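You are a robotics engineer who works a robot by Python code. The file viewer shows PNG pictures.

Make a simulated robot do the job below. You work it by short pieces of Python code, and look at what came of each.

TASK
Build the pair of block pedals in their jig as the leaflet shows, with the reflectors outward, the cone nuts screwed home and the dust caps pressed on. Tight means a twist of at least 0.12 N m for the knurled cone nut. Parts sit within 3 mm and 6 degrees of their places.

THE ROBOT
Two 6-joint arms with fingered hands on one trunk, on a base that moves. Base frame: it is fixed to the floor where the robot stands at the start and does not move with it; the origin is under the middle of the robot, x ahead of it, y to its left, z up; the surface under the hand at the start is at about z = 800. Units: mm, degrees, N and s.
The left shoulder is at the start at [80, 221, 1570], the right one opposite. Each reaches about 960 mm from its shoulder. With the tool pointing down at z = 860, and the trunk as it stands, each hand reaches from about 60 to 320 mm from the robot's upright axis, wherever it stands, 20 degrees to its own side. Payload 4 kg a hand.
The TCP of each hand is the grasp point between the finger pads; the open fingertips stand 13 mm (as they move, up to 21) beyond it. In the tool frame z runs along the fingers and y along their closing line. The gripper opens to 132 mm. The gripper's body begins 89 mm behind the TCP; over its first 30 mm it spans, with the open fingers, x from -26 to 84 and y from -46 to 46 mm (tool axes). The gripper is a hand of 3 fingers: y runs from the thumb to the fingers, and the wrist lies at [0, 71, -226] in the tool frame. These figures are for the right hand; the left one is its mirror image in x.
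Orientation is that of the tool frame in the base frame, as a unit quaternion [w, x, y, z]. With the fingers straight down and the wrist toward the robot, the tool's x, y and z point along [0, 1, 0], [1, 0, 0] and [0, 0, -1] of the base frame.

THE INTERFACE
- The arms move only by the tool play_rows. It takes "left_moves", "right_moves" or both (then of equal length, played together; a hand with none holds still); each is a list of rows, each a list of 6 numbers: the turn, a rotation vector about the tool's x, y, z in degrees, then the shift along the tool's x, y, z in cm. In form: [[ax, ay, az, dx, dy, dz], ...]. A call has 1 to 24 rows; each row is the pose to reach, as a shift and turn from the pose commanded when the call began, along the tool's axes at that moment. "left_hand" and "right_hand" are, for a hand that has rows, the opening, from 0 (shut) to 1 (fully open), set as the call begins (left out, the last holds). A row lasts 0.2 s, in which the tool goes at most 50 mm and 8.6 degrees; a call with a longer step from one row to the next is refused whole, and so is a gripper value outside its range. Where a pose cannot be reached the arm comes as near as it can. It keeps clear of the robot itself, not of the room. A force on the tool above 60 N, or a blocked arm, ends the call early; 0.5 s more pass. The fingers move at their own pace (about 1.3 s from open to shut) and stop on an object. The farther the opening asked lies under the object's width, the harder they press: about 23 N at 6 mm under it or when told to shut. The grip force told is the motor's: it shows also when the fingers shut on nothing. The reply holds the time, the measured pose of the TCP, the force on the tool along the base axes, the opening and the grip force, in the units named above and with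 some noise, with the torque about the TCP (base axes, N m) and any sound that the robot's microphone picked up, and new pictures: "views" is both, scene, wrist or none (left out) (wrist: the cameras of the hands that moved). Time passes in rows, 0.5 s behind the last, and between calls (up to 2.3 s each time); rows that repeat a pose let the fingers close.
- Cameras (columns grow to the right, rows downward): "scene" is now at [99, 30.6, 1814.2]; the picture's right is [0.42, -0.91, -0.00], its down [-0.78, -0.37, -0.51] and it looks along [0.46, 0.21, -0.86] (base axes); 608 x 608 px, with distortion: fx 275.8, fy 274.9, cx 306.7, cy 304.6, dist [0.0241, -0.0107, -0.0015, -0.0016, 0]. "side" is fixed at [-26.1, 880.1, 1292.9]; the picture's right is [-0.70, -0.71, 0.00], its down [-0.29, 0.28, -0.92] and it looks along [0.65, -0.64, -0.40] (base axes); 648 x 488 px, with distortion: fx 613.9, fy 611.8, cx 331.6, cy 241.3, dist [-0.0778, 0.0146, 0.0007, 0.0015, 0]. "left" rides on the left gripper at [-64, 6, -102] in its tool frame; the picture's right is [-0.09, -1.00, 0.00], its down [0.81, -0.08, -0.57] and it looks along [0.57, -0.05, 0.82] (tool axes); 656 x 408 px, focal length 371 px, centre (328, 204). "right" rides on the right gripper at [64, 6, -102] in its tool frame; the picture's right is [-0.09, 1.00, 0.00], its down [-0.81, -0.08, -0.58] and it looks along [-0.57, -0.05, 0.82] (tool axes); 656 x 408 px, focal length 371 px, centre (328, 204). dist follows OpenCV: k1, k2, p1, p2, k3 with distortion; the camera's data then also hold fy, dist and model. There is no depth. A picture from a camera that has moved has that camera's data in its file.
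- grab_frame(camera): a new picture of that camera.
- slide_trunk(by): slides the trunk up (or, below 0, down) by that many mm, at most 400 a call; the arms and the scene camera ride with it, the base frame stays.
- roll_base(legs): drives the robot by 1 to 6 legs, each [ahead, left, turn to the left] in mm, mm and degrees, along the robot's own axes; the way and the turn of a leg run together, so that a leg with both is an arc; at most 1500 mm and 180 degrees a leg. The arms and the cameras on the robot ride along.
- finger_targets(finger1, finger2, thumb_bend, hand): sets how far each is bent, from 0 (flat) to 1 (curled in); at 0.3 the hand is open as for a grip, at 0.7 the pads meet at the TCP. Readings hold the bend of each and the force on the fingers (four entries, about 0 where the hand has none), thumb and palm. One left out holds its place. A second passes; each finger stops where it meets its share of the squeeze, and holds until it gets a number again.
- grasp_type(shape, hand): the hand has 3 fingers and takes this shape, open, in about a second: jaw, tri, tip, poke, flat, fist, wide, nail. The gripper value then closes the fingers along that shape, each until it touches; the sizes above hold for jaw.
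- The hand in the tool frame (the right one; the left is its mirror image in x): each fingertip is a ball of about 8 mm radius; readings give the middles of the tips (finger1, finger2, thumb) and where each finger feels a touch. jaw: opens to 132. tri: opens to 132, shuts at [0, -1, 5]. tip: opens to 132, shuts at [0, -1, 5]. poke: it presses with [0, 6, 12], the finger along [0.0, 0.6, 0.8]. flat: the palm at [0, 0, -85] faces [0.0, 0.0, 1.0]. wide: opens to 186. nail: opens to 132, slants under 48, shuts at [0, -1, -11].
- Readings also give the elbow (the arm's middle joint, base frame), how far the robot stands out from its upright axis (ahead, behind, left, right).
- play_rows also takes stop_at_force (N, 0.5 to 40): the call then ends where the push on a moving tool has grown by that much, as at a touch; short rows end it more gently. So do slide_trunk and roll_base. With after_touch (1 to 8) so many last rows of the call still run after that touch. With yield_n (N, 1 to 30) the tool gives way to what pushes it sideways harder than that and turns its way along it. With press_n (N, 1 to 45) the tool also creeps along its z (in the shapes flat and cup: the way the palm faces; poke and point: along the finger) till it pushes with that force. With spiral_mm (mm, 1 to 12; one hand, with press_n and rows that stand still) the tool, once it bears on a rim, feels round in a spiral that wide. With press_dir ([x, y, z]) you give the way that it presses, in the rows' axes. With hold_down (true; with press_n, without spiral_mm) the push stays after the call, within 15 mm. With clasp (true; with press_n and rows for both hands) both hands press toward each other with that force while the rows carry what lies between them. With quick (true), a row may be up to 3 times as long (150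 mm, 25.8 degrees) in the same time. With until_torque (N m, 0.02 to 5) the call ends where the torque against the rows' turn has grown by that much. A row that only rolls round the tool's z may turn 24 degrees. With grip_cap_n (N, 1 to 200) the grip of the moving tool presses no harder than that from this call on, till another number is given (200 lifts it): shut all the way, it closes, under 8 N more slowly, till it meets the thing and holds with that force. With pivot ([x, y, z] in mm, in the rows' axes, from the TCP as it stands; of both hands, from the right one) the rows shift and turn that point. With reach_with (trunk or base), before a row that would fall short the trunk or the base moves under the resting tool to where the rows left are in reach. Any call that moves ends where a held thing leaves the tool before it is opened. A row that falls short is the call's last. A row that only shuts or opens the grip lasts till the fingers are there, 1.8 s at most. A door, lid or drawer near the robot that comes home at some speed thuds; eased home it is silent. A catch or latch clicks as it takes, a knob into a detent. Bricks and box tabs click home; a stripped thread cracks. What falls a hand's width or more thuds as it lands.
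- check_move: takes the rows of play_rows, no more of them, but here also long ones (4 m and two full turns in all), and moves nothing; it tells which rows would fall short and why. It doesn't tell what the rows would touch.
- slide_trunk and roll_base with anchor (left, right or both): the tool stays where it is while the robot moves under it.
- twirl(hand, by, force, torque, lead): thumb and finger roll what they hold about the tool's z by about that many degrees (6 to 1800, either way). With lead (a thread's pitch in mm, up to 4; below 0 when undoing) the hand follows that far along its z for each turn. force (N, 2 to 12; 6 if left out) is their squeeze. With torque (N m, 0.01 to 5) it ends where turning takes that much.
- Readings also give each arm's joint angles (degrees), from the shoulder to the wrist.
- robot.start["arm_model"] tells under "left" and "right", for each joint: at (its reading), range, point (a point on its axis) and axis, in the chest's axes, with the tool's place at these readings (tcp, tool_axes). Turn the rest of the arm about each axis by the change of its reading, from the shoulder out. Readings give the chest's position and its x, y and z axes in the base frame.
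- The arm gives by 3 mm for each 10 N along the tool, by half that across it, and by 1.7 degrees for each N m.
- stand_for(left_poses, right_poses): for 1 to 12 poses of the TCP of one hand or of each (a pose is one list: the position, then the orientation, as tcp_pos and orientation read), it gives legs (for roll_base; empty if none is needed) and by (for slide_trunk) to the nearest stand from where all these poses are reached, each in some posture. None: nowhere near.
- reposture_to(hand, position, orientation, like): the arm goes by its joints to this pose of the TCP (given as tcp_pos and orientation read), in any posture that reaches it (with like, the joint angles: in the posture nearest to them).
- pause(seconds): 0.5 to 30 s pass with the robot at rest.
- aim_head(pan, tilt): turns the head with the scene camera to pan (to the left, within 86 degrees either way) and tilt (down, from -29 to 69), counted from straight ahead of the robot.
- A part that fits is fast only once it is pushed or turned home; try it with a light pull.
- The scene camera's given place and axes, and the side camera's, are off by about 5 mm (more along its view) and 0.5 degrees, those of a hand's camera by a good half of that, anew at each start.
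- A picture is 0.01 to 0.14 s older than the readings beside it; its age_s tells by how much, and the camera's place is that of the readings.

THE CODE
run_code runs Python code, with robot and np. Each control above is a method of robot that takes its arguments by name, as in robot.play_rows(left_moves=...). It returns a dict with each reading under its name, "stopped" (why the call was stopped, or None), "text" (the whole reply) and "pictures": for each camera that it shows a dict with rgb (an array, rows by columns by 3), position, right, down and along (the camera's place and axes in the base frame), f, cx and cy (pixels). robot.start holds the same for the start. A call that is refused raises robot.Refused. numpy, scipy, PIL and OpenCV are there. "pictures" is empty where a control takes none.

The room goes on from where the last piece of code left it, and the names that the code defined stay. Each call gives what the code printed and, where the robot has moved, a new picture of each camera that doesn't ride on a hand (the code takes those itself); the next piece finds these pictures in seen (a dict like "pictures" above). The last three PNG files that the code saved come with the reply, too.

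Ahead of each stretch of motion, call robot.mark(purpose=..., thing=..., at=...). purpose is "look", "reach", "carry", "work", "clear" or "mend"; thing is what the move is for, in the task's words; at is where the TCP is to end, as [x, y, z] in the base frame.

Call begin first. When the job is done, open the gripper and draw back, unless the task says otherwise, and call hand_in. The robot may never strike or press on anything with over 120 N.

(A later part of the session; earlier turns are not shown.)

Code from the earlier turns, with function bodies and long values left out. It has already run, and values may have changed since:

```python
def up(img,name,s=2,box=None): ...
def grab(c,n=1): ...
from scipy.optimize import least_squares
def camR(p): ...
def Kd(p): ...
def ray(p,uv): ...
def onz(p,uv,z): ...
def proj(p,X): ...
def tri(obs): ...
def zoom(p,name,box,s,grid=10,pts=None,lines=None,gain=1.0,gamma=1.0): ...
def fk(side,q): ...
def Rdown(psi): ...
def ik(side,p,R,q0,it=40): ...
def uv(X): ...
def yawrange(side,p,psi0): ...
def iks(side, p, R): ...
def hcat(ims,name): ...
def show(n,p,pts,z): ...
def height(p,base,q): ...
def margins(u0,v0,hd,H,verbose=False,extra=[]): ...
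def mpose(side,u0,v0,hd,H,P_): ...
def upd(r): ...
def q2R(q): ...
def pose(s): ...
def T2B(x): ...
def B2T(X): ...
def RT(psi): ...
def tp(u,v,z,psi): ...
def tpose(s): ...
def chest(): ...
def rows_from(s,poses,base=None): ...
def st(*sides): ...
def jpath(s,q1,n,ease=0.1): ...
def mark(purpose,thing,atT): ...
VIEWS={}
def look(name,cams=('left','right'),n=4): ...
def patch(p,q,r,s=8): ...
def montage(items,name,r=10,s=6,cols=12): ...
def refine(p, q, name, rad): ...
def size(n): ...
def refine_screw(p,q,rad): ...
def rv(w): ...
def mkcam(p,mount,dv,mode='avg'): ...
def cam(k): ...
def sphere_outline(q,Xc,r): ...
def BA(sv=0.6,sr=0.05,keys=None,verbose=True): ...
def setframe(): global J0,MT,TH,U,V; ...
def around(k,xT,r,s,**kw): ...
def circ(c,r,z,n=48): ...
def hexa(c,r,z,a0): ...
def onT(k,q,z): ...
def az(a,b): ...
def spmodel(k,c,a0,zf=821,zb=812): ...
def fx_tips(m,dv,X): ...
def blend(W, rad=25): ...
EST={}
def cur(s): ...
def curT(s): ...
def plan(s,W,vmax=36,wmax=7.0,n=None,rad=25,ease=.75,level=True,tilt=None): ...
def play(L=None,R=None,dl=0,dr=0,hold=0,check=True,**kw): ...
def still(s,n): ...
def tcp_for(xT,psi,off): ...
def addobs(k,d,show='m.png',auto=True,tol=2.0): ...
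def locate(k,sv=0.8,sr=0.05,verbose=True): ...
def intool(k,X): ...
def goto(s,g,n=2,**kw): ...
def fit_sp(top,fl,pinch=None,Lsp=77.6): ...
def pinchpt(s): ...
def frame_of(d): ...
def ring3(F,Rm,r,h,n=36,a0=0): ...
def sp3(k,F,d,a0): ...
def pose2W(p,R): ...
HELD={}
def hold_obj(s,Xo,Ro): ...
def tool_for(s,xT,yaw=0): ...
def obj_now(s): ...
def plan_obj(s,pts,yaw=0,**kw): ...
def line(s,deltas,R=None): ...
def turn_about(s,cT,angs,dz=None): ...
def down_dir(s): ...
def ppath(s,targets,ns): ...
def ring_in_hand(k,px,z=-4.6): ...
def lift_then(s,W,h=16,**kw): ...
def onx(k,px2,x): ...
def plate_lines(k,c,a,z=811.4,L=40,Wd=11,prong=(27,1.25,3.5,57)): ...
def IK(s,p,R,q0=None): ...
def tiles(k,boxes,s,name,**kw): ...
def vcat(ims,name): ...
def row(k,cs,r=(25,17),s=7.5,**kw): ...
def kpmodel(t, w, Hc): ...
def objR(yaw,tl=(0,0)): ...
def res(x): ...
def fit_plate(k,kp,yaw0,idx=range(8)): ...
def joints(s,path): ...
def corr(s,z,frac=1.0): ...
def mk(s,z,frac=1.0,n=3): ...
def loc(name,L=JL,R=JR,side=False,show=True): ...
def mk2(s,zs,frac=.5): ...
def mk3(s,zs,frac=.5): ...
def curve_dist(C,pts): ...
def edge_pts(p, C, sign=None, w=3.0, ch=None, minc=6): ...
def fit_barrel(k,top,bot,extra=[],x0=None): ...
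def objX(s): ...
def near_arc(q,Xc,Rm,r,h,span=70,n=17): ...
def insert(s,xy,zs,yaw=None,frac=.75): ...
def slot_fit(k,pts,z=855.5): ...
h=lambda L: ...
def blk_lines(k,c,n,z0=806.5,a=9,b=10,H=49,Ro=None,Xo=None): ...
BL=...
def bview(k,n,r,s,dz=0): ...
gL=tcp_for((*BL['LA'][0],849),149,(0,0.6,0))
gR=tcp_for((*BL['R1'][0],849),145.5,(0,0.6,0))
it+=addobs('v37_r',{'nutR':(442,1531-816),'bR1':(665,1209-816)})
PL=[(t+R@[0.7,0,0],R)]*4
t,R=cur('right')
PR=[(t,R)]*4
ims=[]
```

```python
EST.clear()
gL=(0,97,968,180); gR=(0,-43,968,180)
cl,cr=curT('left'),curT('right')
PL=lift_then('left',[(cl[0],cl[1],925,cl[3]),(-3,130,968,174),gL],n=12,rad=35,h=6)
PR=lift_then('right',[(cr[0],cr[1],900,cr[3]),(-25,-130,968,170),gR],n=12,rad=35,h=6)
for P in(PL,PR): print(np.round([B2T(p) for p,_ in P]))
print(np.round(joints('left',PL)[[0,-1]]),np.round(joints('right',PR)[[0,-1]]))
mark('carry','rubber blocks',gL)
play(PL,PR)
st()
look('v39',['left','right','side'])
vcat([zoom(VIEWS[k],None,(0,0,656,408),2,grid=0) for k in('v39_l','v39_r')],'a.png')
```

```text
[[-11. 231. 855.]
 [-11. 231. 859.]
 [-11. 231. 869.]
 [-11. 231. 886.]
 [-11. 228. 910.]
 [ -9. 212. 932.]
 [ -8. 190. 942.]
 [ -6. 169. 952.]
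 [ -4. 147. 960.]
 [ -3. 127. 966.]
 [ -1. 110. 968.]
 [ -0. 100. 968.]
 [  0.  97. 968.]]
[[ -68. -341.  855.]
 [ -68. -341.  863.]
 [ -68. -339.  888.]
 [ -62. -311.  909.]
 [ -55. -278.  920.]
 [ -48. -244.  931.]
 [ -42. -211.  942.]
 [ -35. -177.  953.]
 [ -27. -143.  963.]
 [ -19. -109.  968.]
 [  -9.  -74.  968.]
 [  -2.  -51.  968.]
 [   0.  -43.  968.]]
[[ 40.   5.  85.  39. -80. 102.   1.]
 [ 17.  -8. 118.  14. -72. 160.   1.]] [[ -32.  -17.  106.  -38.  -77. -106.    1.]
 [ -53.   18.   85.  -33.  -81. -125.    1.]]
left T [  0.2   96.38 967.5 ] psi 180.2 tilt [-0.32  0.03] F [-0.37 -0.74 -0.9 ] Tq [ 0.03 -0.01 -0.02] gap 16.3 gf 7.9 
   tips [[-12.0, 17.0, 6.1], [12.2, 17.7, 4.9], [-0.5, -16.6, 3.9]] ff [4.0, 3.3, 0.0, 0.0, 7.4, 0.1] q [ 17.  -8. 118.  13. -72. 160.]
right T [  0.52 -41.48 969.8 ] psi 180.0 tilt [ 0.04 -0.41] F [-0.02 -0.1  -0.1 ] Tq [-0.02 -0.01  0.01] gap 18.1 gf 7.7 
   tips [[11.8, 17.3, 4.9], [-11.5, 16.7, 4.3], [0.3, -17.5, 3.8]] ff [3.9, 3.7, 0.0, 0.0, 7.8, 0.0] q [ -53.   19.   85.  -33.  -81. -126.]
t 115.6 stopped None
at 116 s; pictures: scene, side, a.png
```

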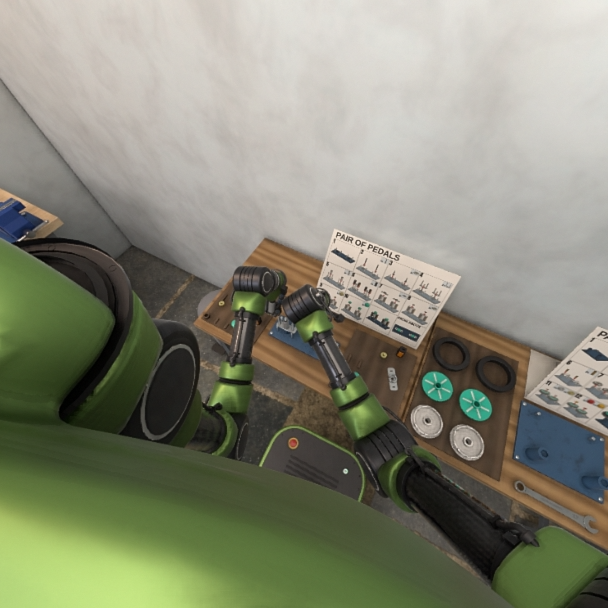

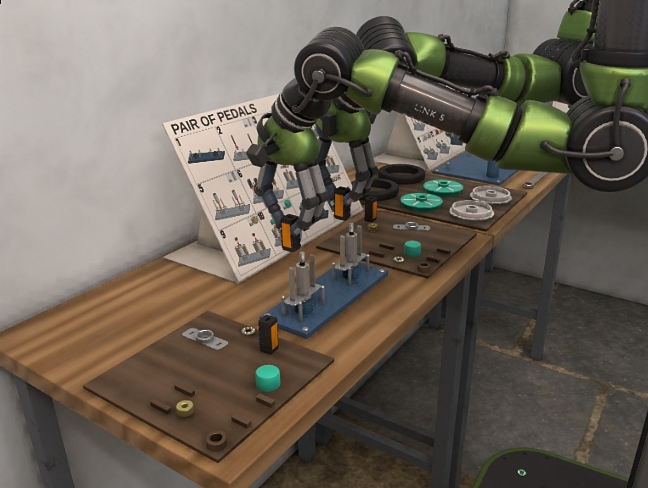

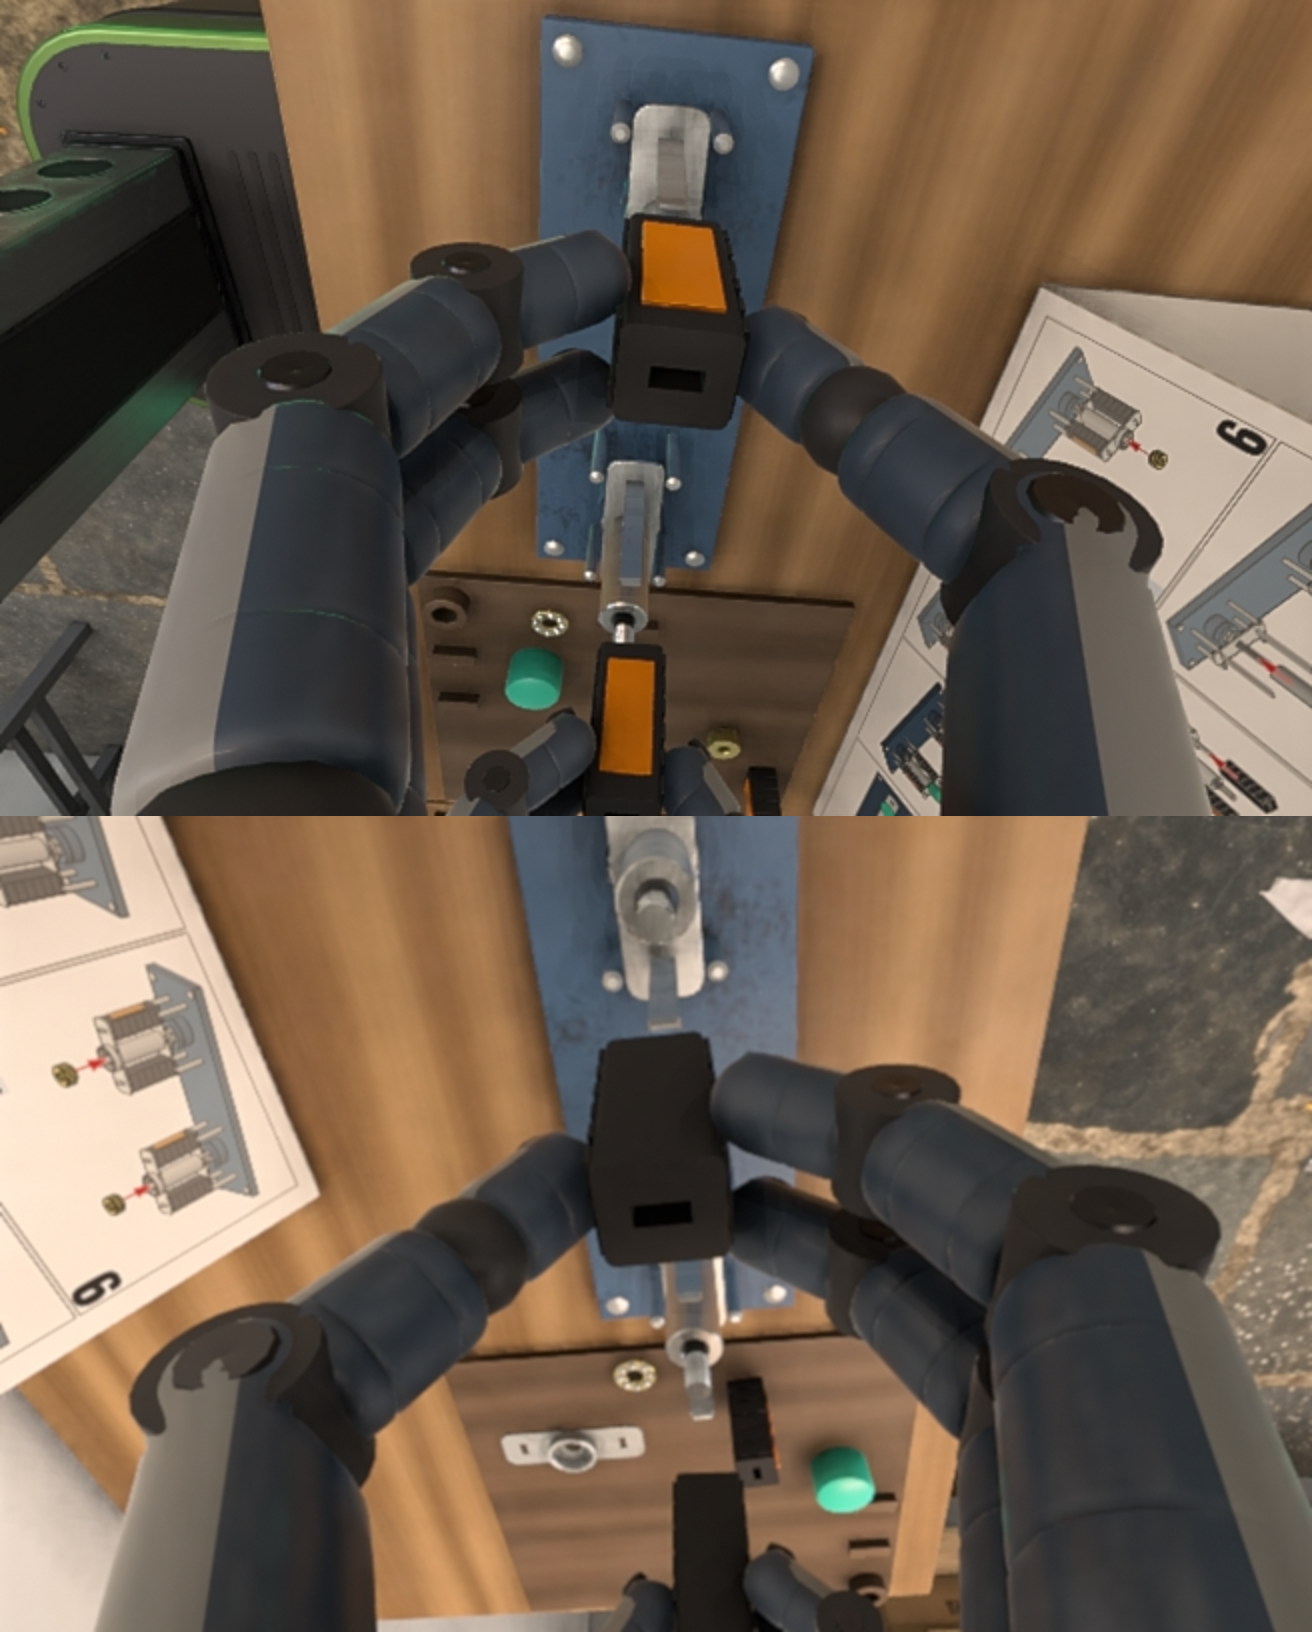

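```python
it=addobs('v39_l',{'sLn':(567,50),'sLf':(784,74),'pLln':(620,131),'pLlf':(723,142),'pRln':(597,476),'pRlf':(673,483),'pRrn':(590,575),'pRrf':(659,580),'sRn':(553,548),'sRf':(694,559),'ringR2':(549,623),'nutR':(723,749)}); locate('v39_l')
it+=addobs('v39_r',{'pRlf':(612,981-816),'pRln':(718,971-816),'sLf':(617,1305-816),'sLn':(775,1293-816),'pLlf':(657,1322-816),'pLln':(735,1317-816),'ringL1':(634,1375-816),'oL1':(524,1449-816),'oL2':(623,1443-816),'bLB':(757,1473-816)}); locate('v39_r')
montage(it,'m.png',r=14,s=3.5,cols=13)
def pl2(k): return plate_lines(k,(0,70.1),90,z=838,L=38,Wd=12,prong=(27,1.1,4,57))+plate_lines(k,(0,-70.2),90,z=838,L=38,Wd=12,prong=(27,1.1,4,57))
ims=[]
for k,x in(('v39_l',(0,97,870)),('v39_r',(0,-43,870))): ims.append(around(k,x,36,9,lines=pl2(k)))
hcat(ims,'a.png')
ims=[]
for k,x in(('v39_r',(0,97,885)),('v39_l',(0,-43,880))): ims.append(around(k,x,36,9,lines=pl2(k)))
hcat(ims,'b.png')
```

```text
v39_l tool [  0.3   96.91 967.66] | reading-vision [-0.11 -0.52 -0.16] camdata-vision [-0.4   0.07 -0.47] rot [ 0.01 -0.01  0.  ] 
   res {'sLn': (0.3, -0.2), 'sLf': (0.1, 0.0), 'pLln': (-0.1, -0.3), 'pLlf': (-0.9, 0.0), 'pRln': (0.4, 0.6), 'pRlf': (0.2, 0.6), 'pRrn': (0.5, 0.2), 'pRrf': (-0.7, -0.4), 'sRn': (0.0, -0.2), 'sRf': (-0.1, -0.0), 'ringR2': (-0.0, -0.1), 'nutR': (-0.1, -0.0)}
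v39_r tool [  0.44 -43.51 968.91] | reading-vision [0.08 2.03 0.89] camdata-vision [ 0.22 -1.06  0.46] rot [ 0.01 -0.01 -0.03] 
   res {'pRlf': (0.8, 0.0), 'pRln': (0.1, -0.2), 'sLf': (-0.4, 0.2), 'sLn': (-0.4, 0.4), 'pLlf': (-0.2, -0.3), 'pLln': (0.0, -0.9), 'ringL1': (0.1, 0.2), 'oL1': (0.2, 0.4), 'oL2': (0.1, 0.2), 'bLB': (-0.4, -0.3)}
at 116 s; pictures: m.png, a.png, b.png
```

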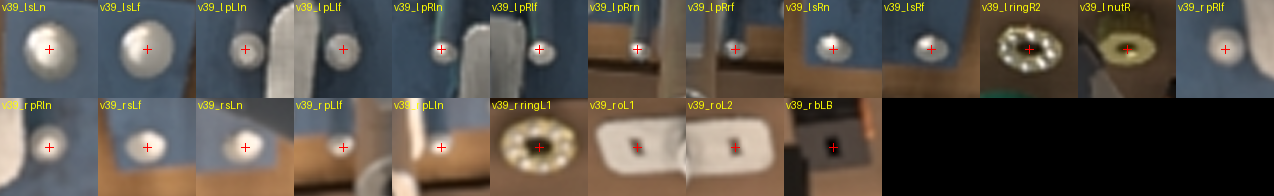

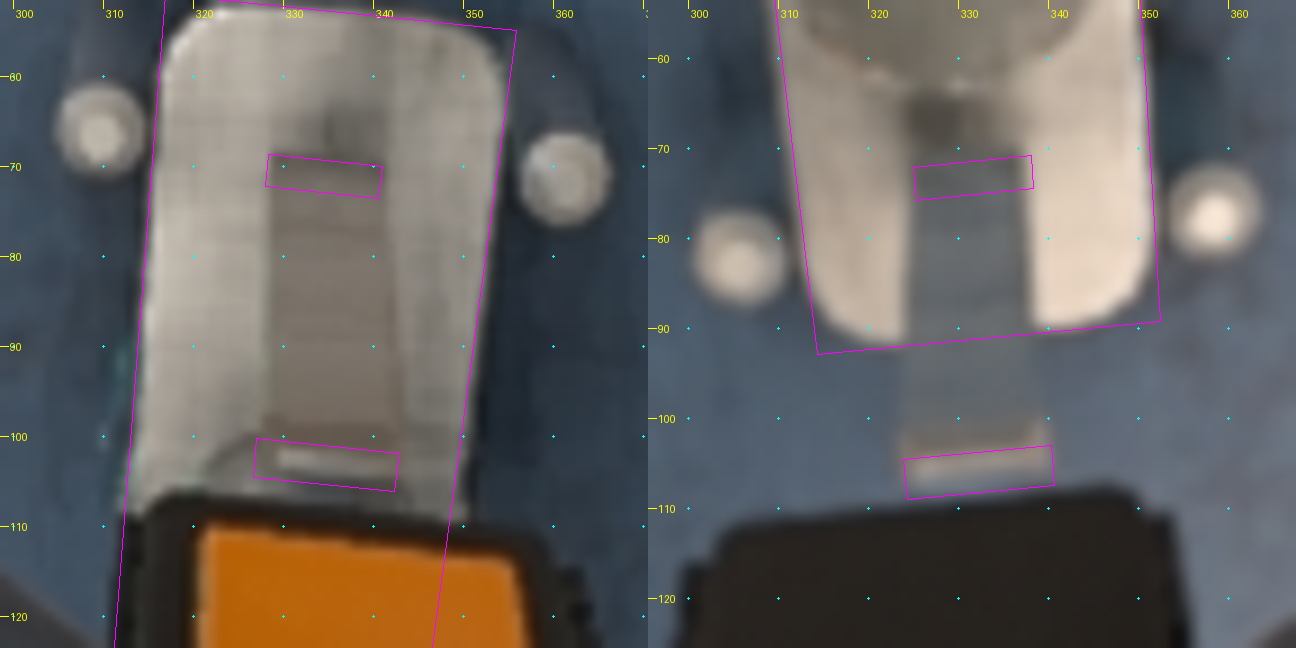

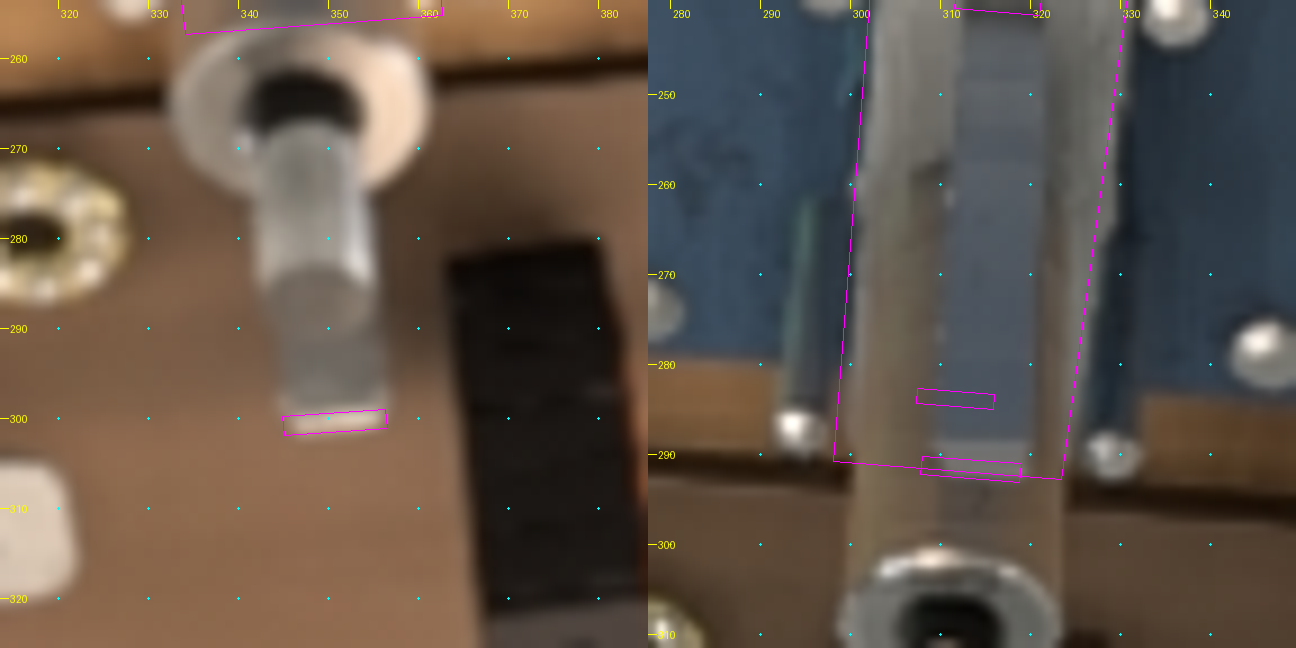

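```python
for a,b in((('v39_l',(336.2,102.9)),('v39_r',(350.8,300.6))),(('v39_r',(332,104.8)),('v39_l',(314.6,289.6)))):
    print(onT(a[0],np.array(a[1]),895),onT(b[0],np.array(b[1]),895))
    r_=least_squares(lambda x:np.r_[proj(cam(a[0]),T2B(x))-a[1],proj(cam(b[0]),T2B(x))-b[1]],[0,30,895]); print(r_.x,r_.fun)
# nominal held poses
RbL=np.array([[-1,0,0],[0,1,0],[0,0,-1.]])  # object x (reflector) toward tool -x
for s,k in(('left','v39_l'),('right','v39_r')):
    t,R=cam(k)['tool']; print(s,np.round(R.T@objR(90),2))
def held_lines(k,s,kk=None):
    t,R=cam(kk or k)['tool']; return blk_lines(k,None,None,Ro=R@HELD[s][1],Xo=t+R@HELD[s][0])
HELD['left']=(np.array([0.5,-0.3,-6.8]),RT(180).T@objR(90)); HELD['right']=(np.array([0,-0.3,-6.8]),RT(180).T@objR(90))
ims=[zoom(VIEWS[k],None,(290,98,380,222),7,gamma=.55,lines=held_lines(k,s)) for s,k in(('left','v39_l'),('right','v39_r'))]
hcat(ims,'a.png')
ims=[zoom(VIEWS['v39_r'],None,(320,318,390,408),9,gamma=.55,lines=held_lines('v39_r','left','v39_l')),zoom(VIEWS['v39_l'],None,(280,318,350,408),9,gamma=.55,lines=held_lines('v39_l','right','v39_r'))]
hcat(ims,'b.png')
```

```text
[  0.72  97.33 895.  ] [ -0.04  97.25 895.  ]
[  0.46  97.32 894.97] [-0.51 -0.05 -0.71  0.08]
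[  0.09 -43.81 895.  ] [  0.71 -40.96 895.  ]
[  0.35 -43.12 893.07] [-0.41  0.04 -0.61 -0.06]
left [[-1.   -0.    0.  ]
 [-0.    1.    0.01]
 [-0.    0.01 -1.  ]]
right [[-1.   -0.    0.01]
 [-0.    1.   -0.  ]
 [-0.01 -0.   -1.  ]]
at 116 s; pictures: a.png, b.png
```

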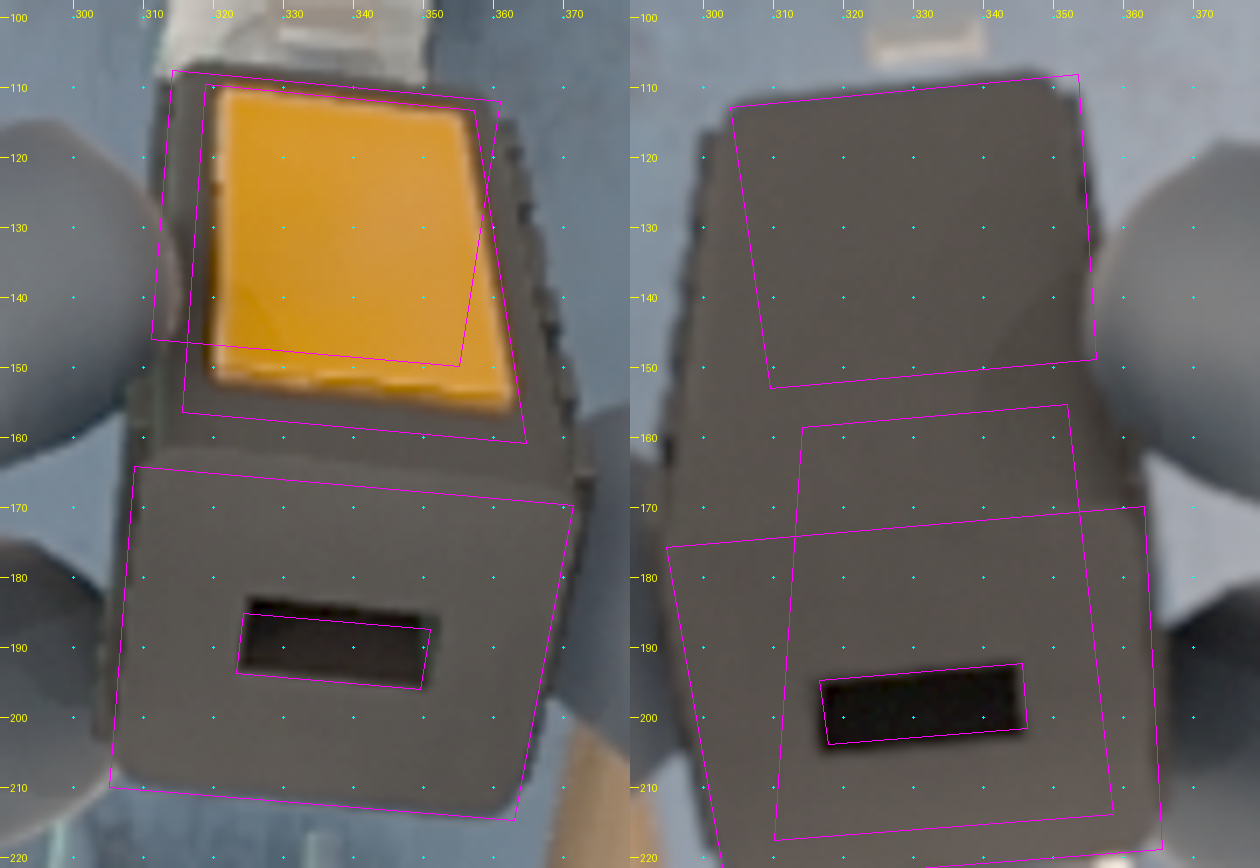

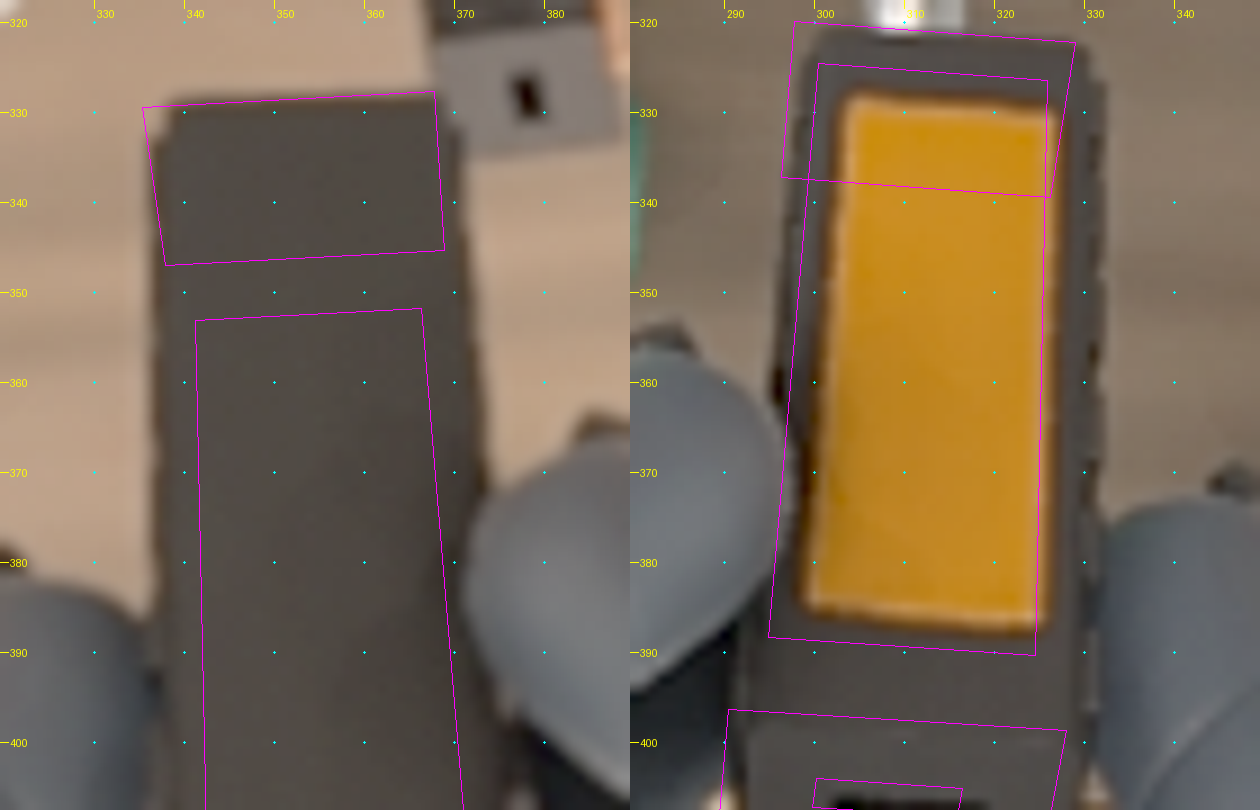

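```python
def fit_block(k,s,slot,edge,ribs,yaw0,z=-6.8):
    # slot: 4 corners px; edge: 2 px on near bottom edge; ribs: left,right px of lowest rib corners (near side)
    q=cam(k); t,R=q['tool']; R0=RT(180).T@objR(yaw0); sg=np.sign((R0.T@(R.T@(q['position']-t)))[0])
    def mod(x): return np.r_[x[:2],z],rv(np.radians(x[2:5]))@R0
    def res(x):
        p,Rm=mod(x); F=lambda L:proj(q,t+(p+np.array(L,float)@Rm.T)@R.T)
        S=F([(2.05,4.55,0),(-2.05,4.55,0),(-2.05,-4.55,0),(2.05,-4.55,0)]); e=[]
        for c in slot: e+=list(S[np.argmin(np.linalg.norm(S-c,axis=1))]-c)
        e+=list(curve_dist(F([(sg*9,-14,-49),(sg*9,14,-49)]),edge)*1.5)
        Rb=F([(sg*7.5,10.7,-47.5),(sg*7.5,-10.7,-47.5)]); e.append(2*(Rb.mean(0)[0]-np.mean(ribs,0)[0]))
        return np.array(e)
    r_=least_squares(res,np.zeros(5)); p,Rm=mod(r_.x); B=p+Rm@[0,0,-49]
    print(k,'top',p,'rot',r_.x[2:],'bottom',B,'res',np.round(r_.fun,1)); HELD[s]=(B,Rm); print(obj_now(s))
def held_lines(k,s,kk=None):
    t,R=cam(kk or k)['tool']; return blk_lines(k,None,None,Ro=R@HELD[s][1],Xo=t+R@(HELD[s][0]+HELD[s][1]@[0,0,49]))
fit_block('v39_l','left',[(324.6,182.8),(352.2,185.5),(350.6,195.8),(323.3,193.2)],[(320,106.6),(355,110.7)],[(312,109.8),(363,114.8)],90)
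fit_block('v39_r','right',[(316.2,194.7),(344.8,192.2),(345.8,202.9),(316.9,205.2)],[(308,111.6),(345,107.8)],[(299.5,116),(353.5,111)],90)
ims=[zoom(VIEWS[k],None,(290,98,380,222),7,gamma=.55,lines=held_lines(k,s)) for s,k in(('left','v39_l'),('right','v39_r'))]
hcat(ims,'a.png')
```

```text
v39_l top [-0.01 -0.45 -6.8 ] rot [-0.3   0.05  1.19] bottom [ 0.03 -0.19 42.2 ] res [ 0.1 -0.   0.1  0.  -0.2  0.  -0.  -0.   0.1 -0.1  0. ]
(array([  0.19,  96.86, 925.46]), array([0.71, 0.07]), np.float64(88.97181401908618))
v39_r top [-0.24 -0.53 -6.8 ] rot [0.96 0.86 0.22] bottom [ 0.49 -1.35 42.19] res [-0.8 -0.1  0.5 -0.2  0.4  0.  -0.   0.3  0.1 -0.1  0. ]
(array([  1.82, -44.42, 926.73]), array([-1.01,  1.42]), np.float64(89.80849263766493))
at 116 s; pictures: a.png
```

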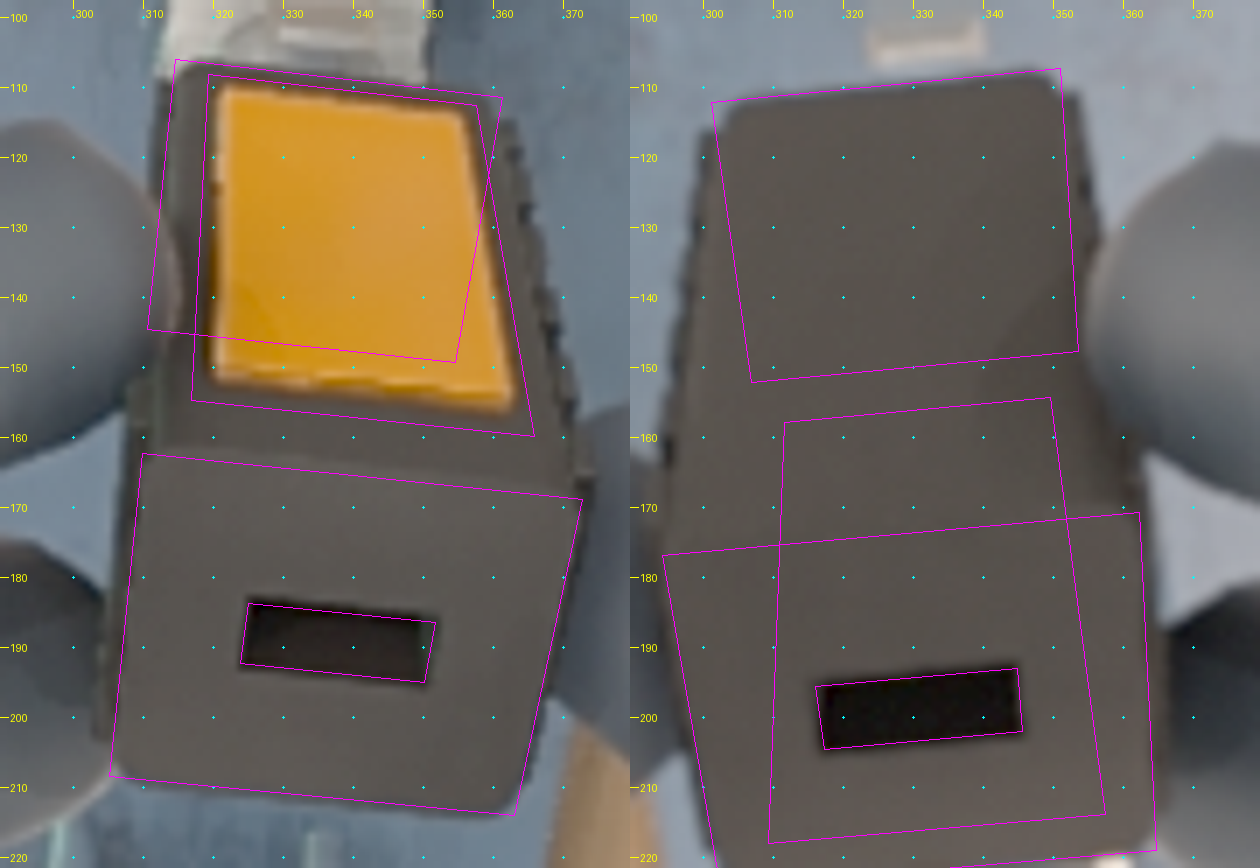

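```python
PR_={'left':(0.7,97.3),'right':(0.1,-43.4)}
P={s:ppath(s,[tool_for(s,(*PR_[s],899.5),90)],[4]) for s in PR_}
mark('carry','rubber blocks',(0.7,97.3,881.5))
play(P['left'],P['right'])
JL=['sLn','sLf','pLln','pLlf','pRln','pRlf','sRn','sRf','ringR2']; JR=['pRlf','pRln','sLf','sLn','pLlf','pLln','ringL1','oL1','oL2']
loc('v40',JL,JR,side=True)
for s in PR_: print(s,obj_now(s))
vcat([zoom(VIEWS[k],None,(200,0,460,408),2,grid=0,lines=pl2(k)) for k in('v40_l',)],'a.png')
hcat([zoom(VIEWS[k],None,(230,0,430,408),3,grid=0,lines=pl2(k)) for k in('v40_l','v40_r')],'a.png')
```

```text
v40_l tool [  0.91  97.81 942.18] | reading-vision [-0.36 -0.28  0.32] camdata-vision [-0.57  0.49 -0.84] rot [ 0.   -0.   -0.01] 
   res {'sLn': (0.2, 0.0), 'sLf': (0.2, -0.1), 'pLln': (0.0, -0.1), 'pLlf': (-0.8, 0.0), 'pRln': (0.4, 0.4), 'pRlf': (0.4, 0.4), 'sRn': (-0.2, -0.3), 'sRf': (-0.2, -0.2), 'ringR2': (-0.2, -0.1)}
v40_r tool [ -1.34 -43.24 940.54] | reading-vision [-0.26  0.48  1.96] camdata-vision [ 1.31 -0.18 -0.4 ] rot [ 0.01 -0.   -0.01] 
   res {'pRlf': (0.6, 0.6), 'pRln': (0.0, -0.6), 'sLf': (-0.2, 0.1), 'sLn': (-0.2, 0.2), 'pLlf': (-0.5, -0.3), 'pLln': (-0.1, -0.5), 'ringL1': (0.1, 0.0), 'oL1': (0.1, 0.2), 'oL2': (0.2, 0.1)}
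left (array([  1.63,  97.69, 899.99]), array([-0.41,  0.18]), np.float64(89.9289255685604))
right (array([ -0.65, -43.06, 898.33]), array([-0.06, -0.05]), np.float64(89.95218771087667))
at 117 s; pictures: scene, side, m.png, a.png
```

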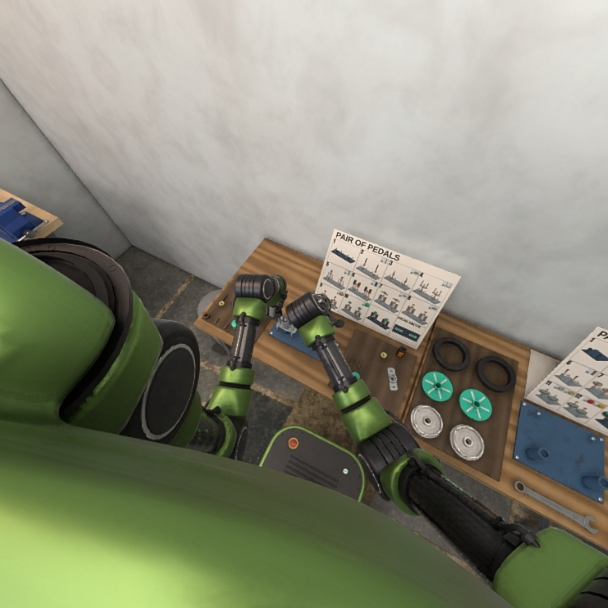

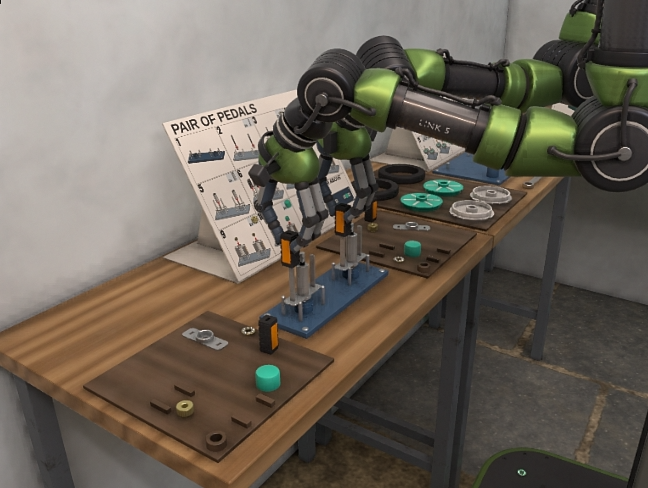

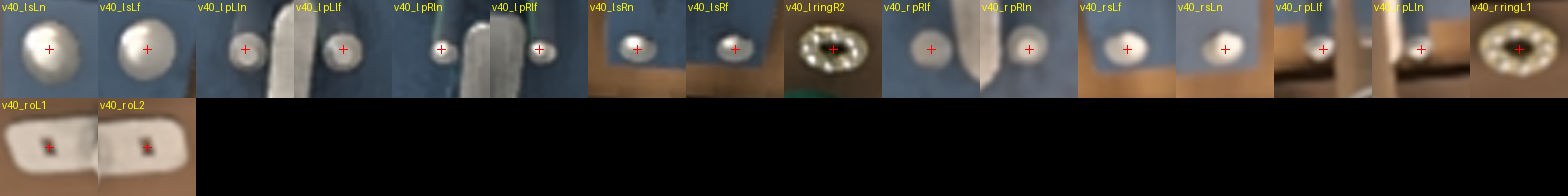

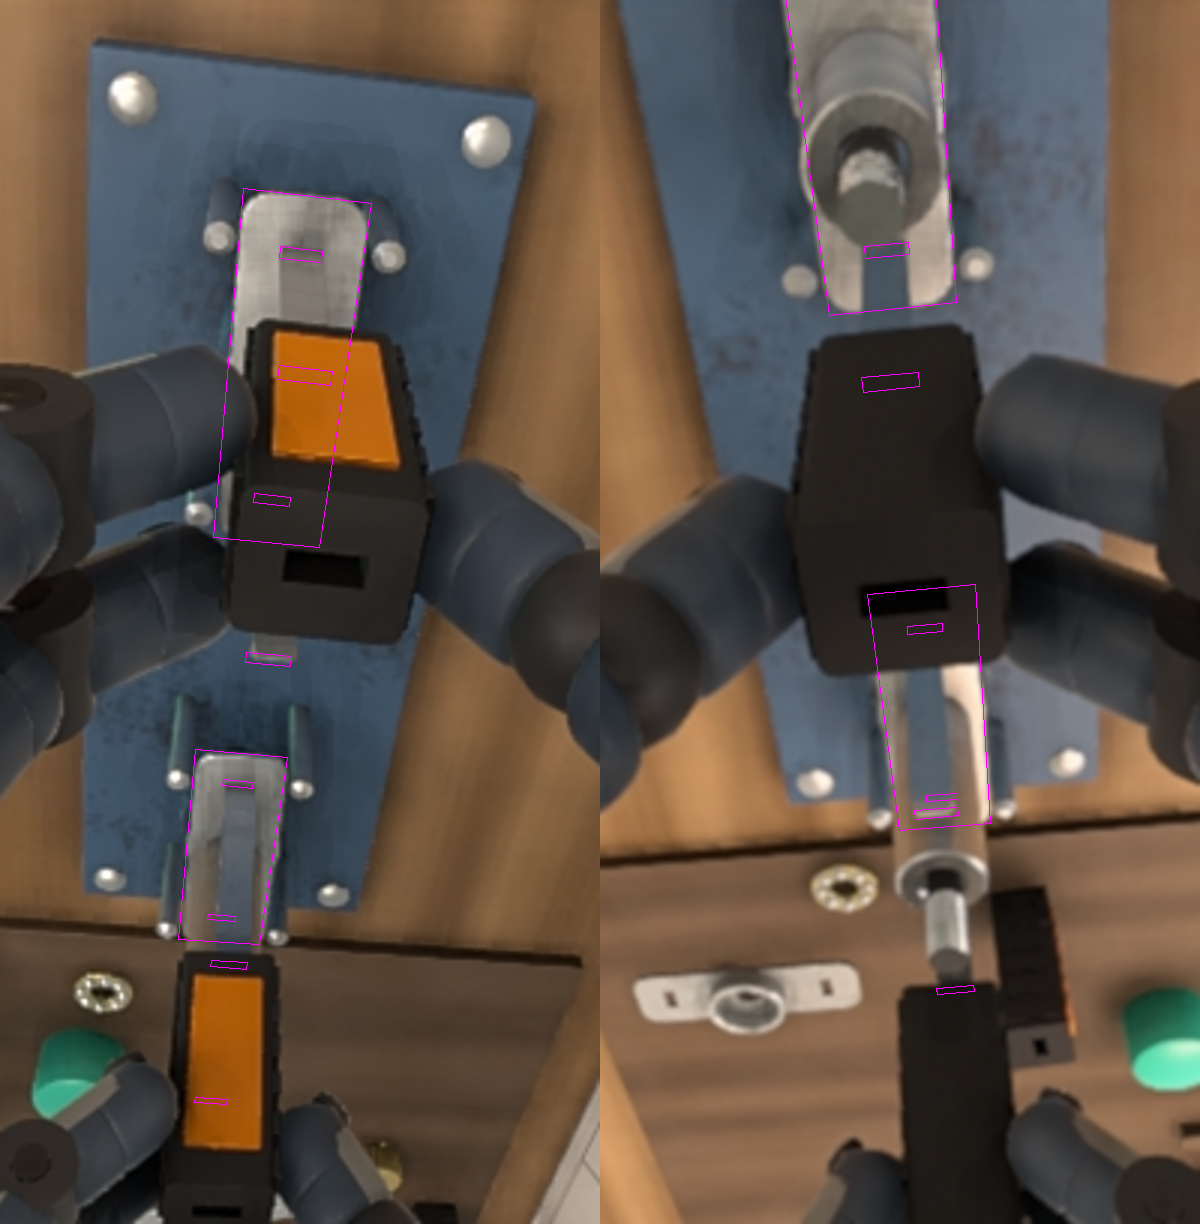

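```python
zs=[898,896.5,895,893.5,892,890,887,883]
P={s:insert(s,PR_[s],zs,90,.8) for s in PR_}
play(P['left'],P['right'],stop_at_force=2.5)
st()
loc('v41',JL,JR,side=True,show=False)
for s in PR_: print(s,obj_now(s))
hcat([zoom(VIEWS[k],None,(230,0,430,408),3,grid=0,lines=pl2(k)) for k in('v41_l','v41_r')],'a.png')
```

```text
left T [  1.93  96.82 926.5 ] psi 181.1 tilt [0.35 0.29] F [-0.7   0.56  0.  ] Tq [-0.02  0.04 -0.03] gap 17.4 gf 6.2 
   tips [[-11.7, 16.7, 4.9], [12.2, 17.7, 4.9], [-0.4, -18.4, 3.7]] ff [4.0, 2.8, 0.1, 0.1, 7.1, 0.0] q [ 17. -10. 112.  13. -64. 159.]
right T [  0.44 -42.79 924.9 ] psi 180.2 tilt [-1.04  0.93] F [-0.52  0.42  0.3 ] Tq [ 0.03 -0.03  0.01] gap 18.1 gf 7.4 
   tips [[11.8, 17.3, 4.9], [-11.5, 16.7, 4.3], [0.3, -17.5, 3.8]] ff [3.9, 3.8, 0.0, 0.0, 7.9, 0.0] q [ -53.   18.   80.  -32.  -74. -122.]
t 119.1 stopped None
v41_l tool [  0.75  97.2  924.49] | reading-vision [ 1.18 -0.38  2.01] camdata-vision [-0.33 -0.97 -0.71] rot [0.03 0.   0.  ] 
   res {'sLn': (0.4, 0.2), 'sLf': (0.3, -0.3), 'pLln': (-0.3, -0.0), 'pLlf': (-1.1, -0.1), 'pRln': (0.4, 0.4), 'pRlf': (0.4, 0.4), 'sRn': (-0.2, -0.4), 'sRf': (-0.2, -0.3), 'ringR2': (-0.2, -0.2)}
v41_r tool [ -0.57 -43.19 924.89] | reading-vision [1.01 0.4  0.01] camdata-vision [-0.21 -1.98 -0.44] rot [ 0.04 -0.01 -0.01] 
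   res {'pRlf': (1.6, 0.2), 'pRln': (-0.1, -0.3), 'sLf': (-0.3, 0.1), 'sLn': (-0.3, 0.2), 'pLlf': (-0.2, -0.1), 'pLln': (-0.2, -0.5), 'ringL1': (0.1, 0.1), 'oL1': (0.1, 0.4), 'oL2': (0.2, 0.2)}
left (array([  1.26,  97.31, 882.29]), array([-0.13, -0.13]), np.float64(89.95891484608347))
right (array([  0.03, -43.04, 882.69]), array([ 0.05, -0.01]), np.float64(90.01818819171517))
at 119 s; pictures: scene, side, a.png
```

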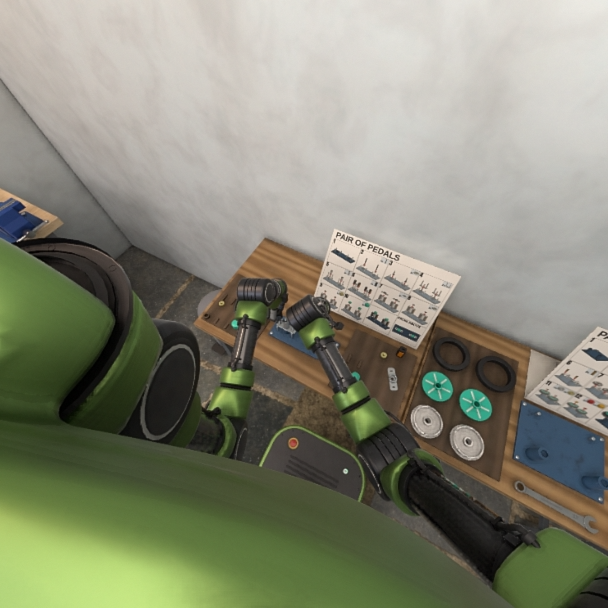

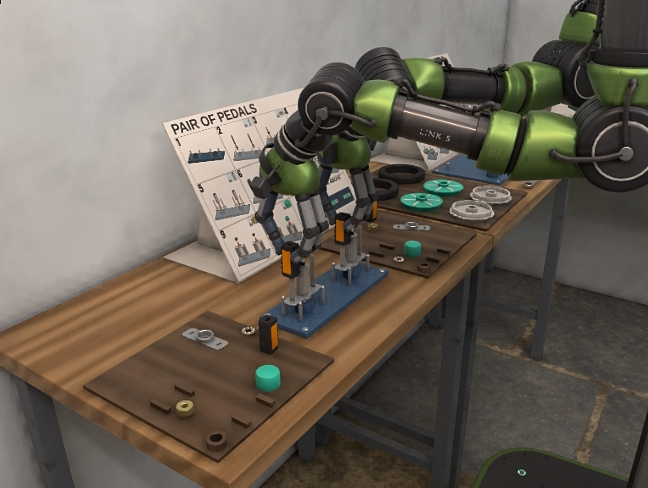

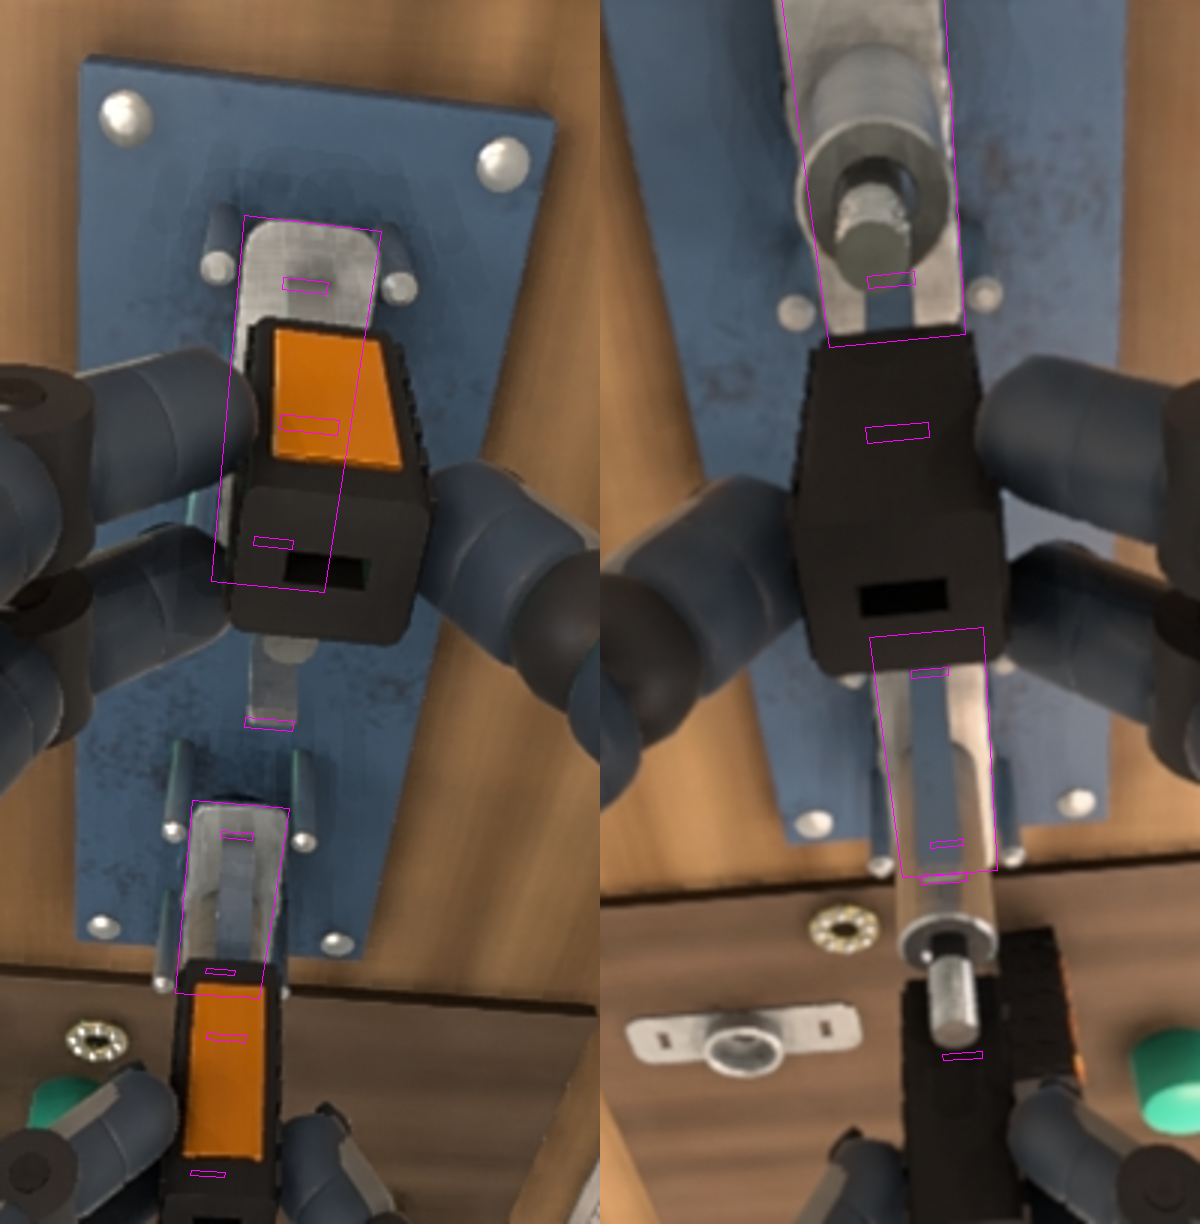

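```python
zs=[878,873,868,863,858,853,848,844,841,839]
P={s:insert(s,xy,zs,90,.6) for s,xy in(('left',(0.6,97.2)),('right',(0.1,-43.2)))}
play(P['left'],P['right'],stop_at_force=3)
st()
loc('v42',JL,JR,side=True,show=False)
for s in PR_: print(s,obj_now(s))
hcat([zoom(VIEWS[k],None,(230,0,430,408),3,grid=0,lines=pl2(k)) for k in('v42_l','v42_r')],'a.png')
zoom(VIEWS['v42_side'],'b.png',(260,200,400,340),7,grid=0)
```

```text
left T [  0.33  97.48 882.7 ] psi 181.1 tilt [-0.16  0.02] F [ 0.78 -0.17 -0.8 ] Tq [-0.03  0.03  0.02] gap 17.4 gf 5.1 
   tips [[-11.7, 16.7, 4.9], [12.3, 17.5, 6.6], [-0.4, -18.4, 3.7]] ff [3.6, 2.6, 0.0, 0.0, 6.3, 0.0] q [ 17. -10. 105.  14. -57. 157.]
right T [ -0.07 -43.7  881.1 ] psi 180.2 tilt [-0.86  1.07] F [0.23 0.56 0.9 ] Tq [-0.02  0.02  0.03] gap 18.1 gf 7.4 
   tips [[11.8, 16.2, 5.0], [-11.5, 16.7, 4.3], [0.3, -17.5, 3.8]] ff [4.3, 4.0, 0.1, 0.1, 8.0, 0.0] q [ -53.   18.   72.  -34.  -68. -118.]
t 121.5 stopped None
v42_l tool [ -0.74  97.57 881.51] | reading-vision [ 1.07 -0.09  1.19] camdata-vision [ 1.36 -0.15  0.73] rot [0.   0.01 0.02] 
   res {'sLn': (0.5, 0.1), 'sLf': (0.3, -0.4), 'pLln': (-0.5, 6.0), 'pLlf': (-1.0, -0.4), 'pRln': (0.8, 0.1), 'pRlf': (0.3, -0.0), 'sRn': (-0.0, -0.7), 'sRf': (-0.2, -0.5), 'ringR2': (-0.4, 2.6)}
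v42_r tool [ -0.2  -43.03 879.9 ] | reading-vision [ 0.14 -0.68  1.2 ] camdata-vision [-0.01  0.59  0.74] rot [ 0.03 -0.01  0.04] 
   res {'pRlf': (2.9, 0.5), 'pRln': (-4.8, -3.3), 'sLf': (-0.2, -0.0), 'sLn': (-0.2, 0.1), 'pLlf': (0.3, 0.3), 'pLln': (-0.6, -0.2), 'ringL1': (0.3, -0.1), 'oL1': (0.2, 0.2), 'oL2': (0.2, 0.1)}
left (array([ -0.57,  97.45, 839.31]), array([0.33, 0.18]), np.float64(89.89527883249463))
right (array([  0.47, -42.7 , 837.7 ]), array([-0.04, -0.25]), np.float64(89.97252162503185))
at 122 s; pictures: scene, side, a.png, b.png
```

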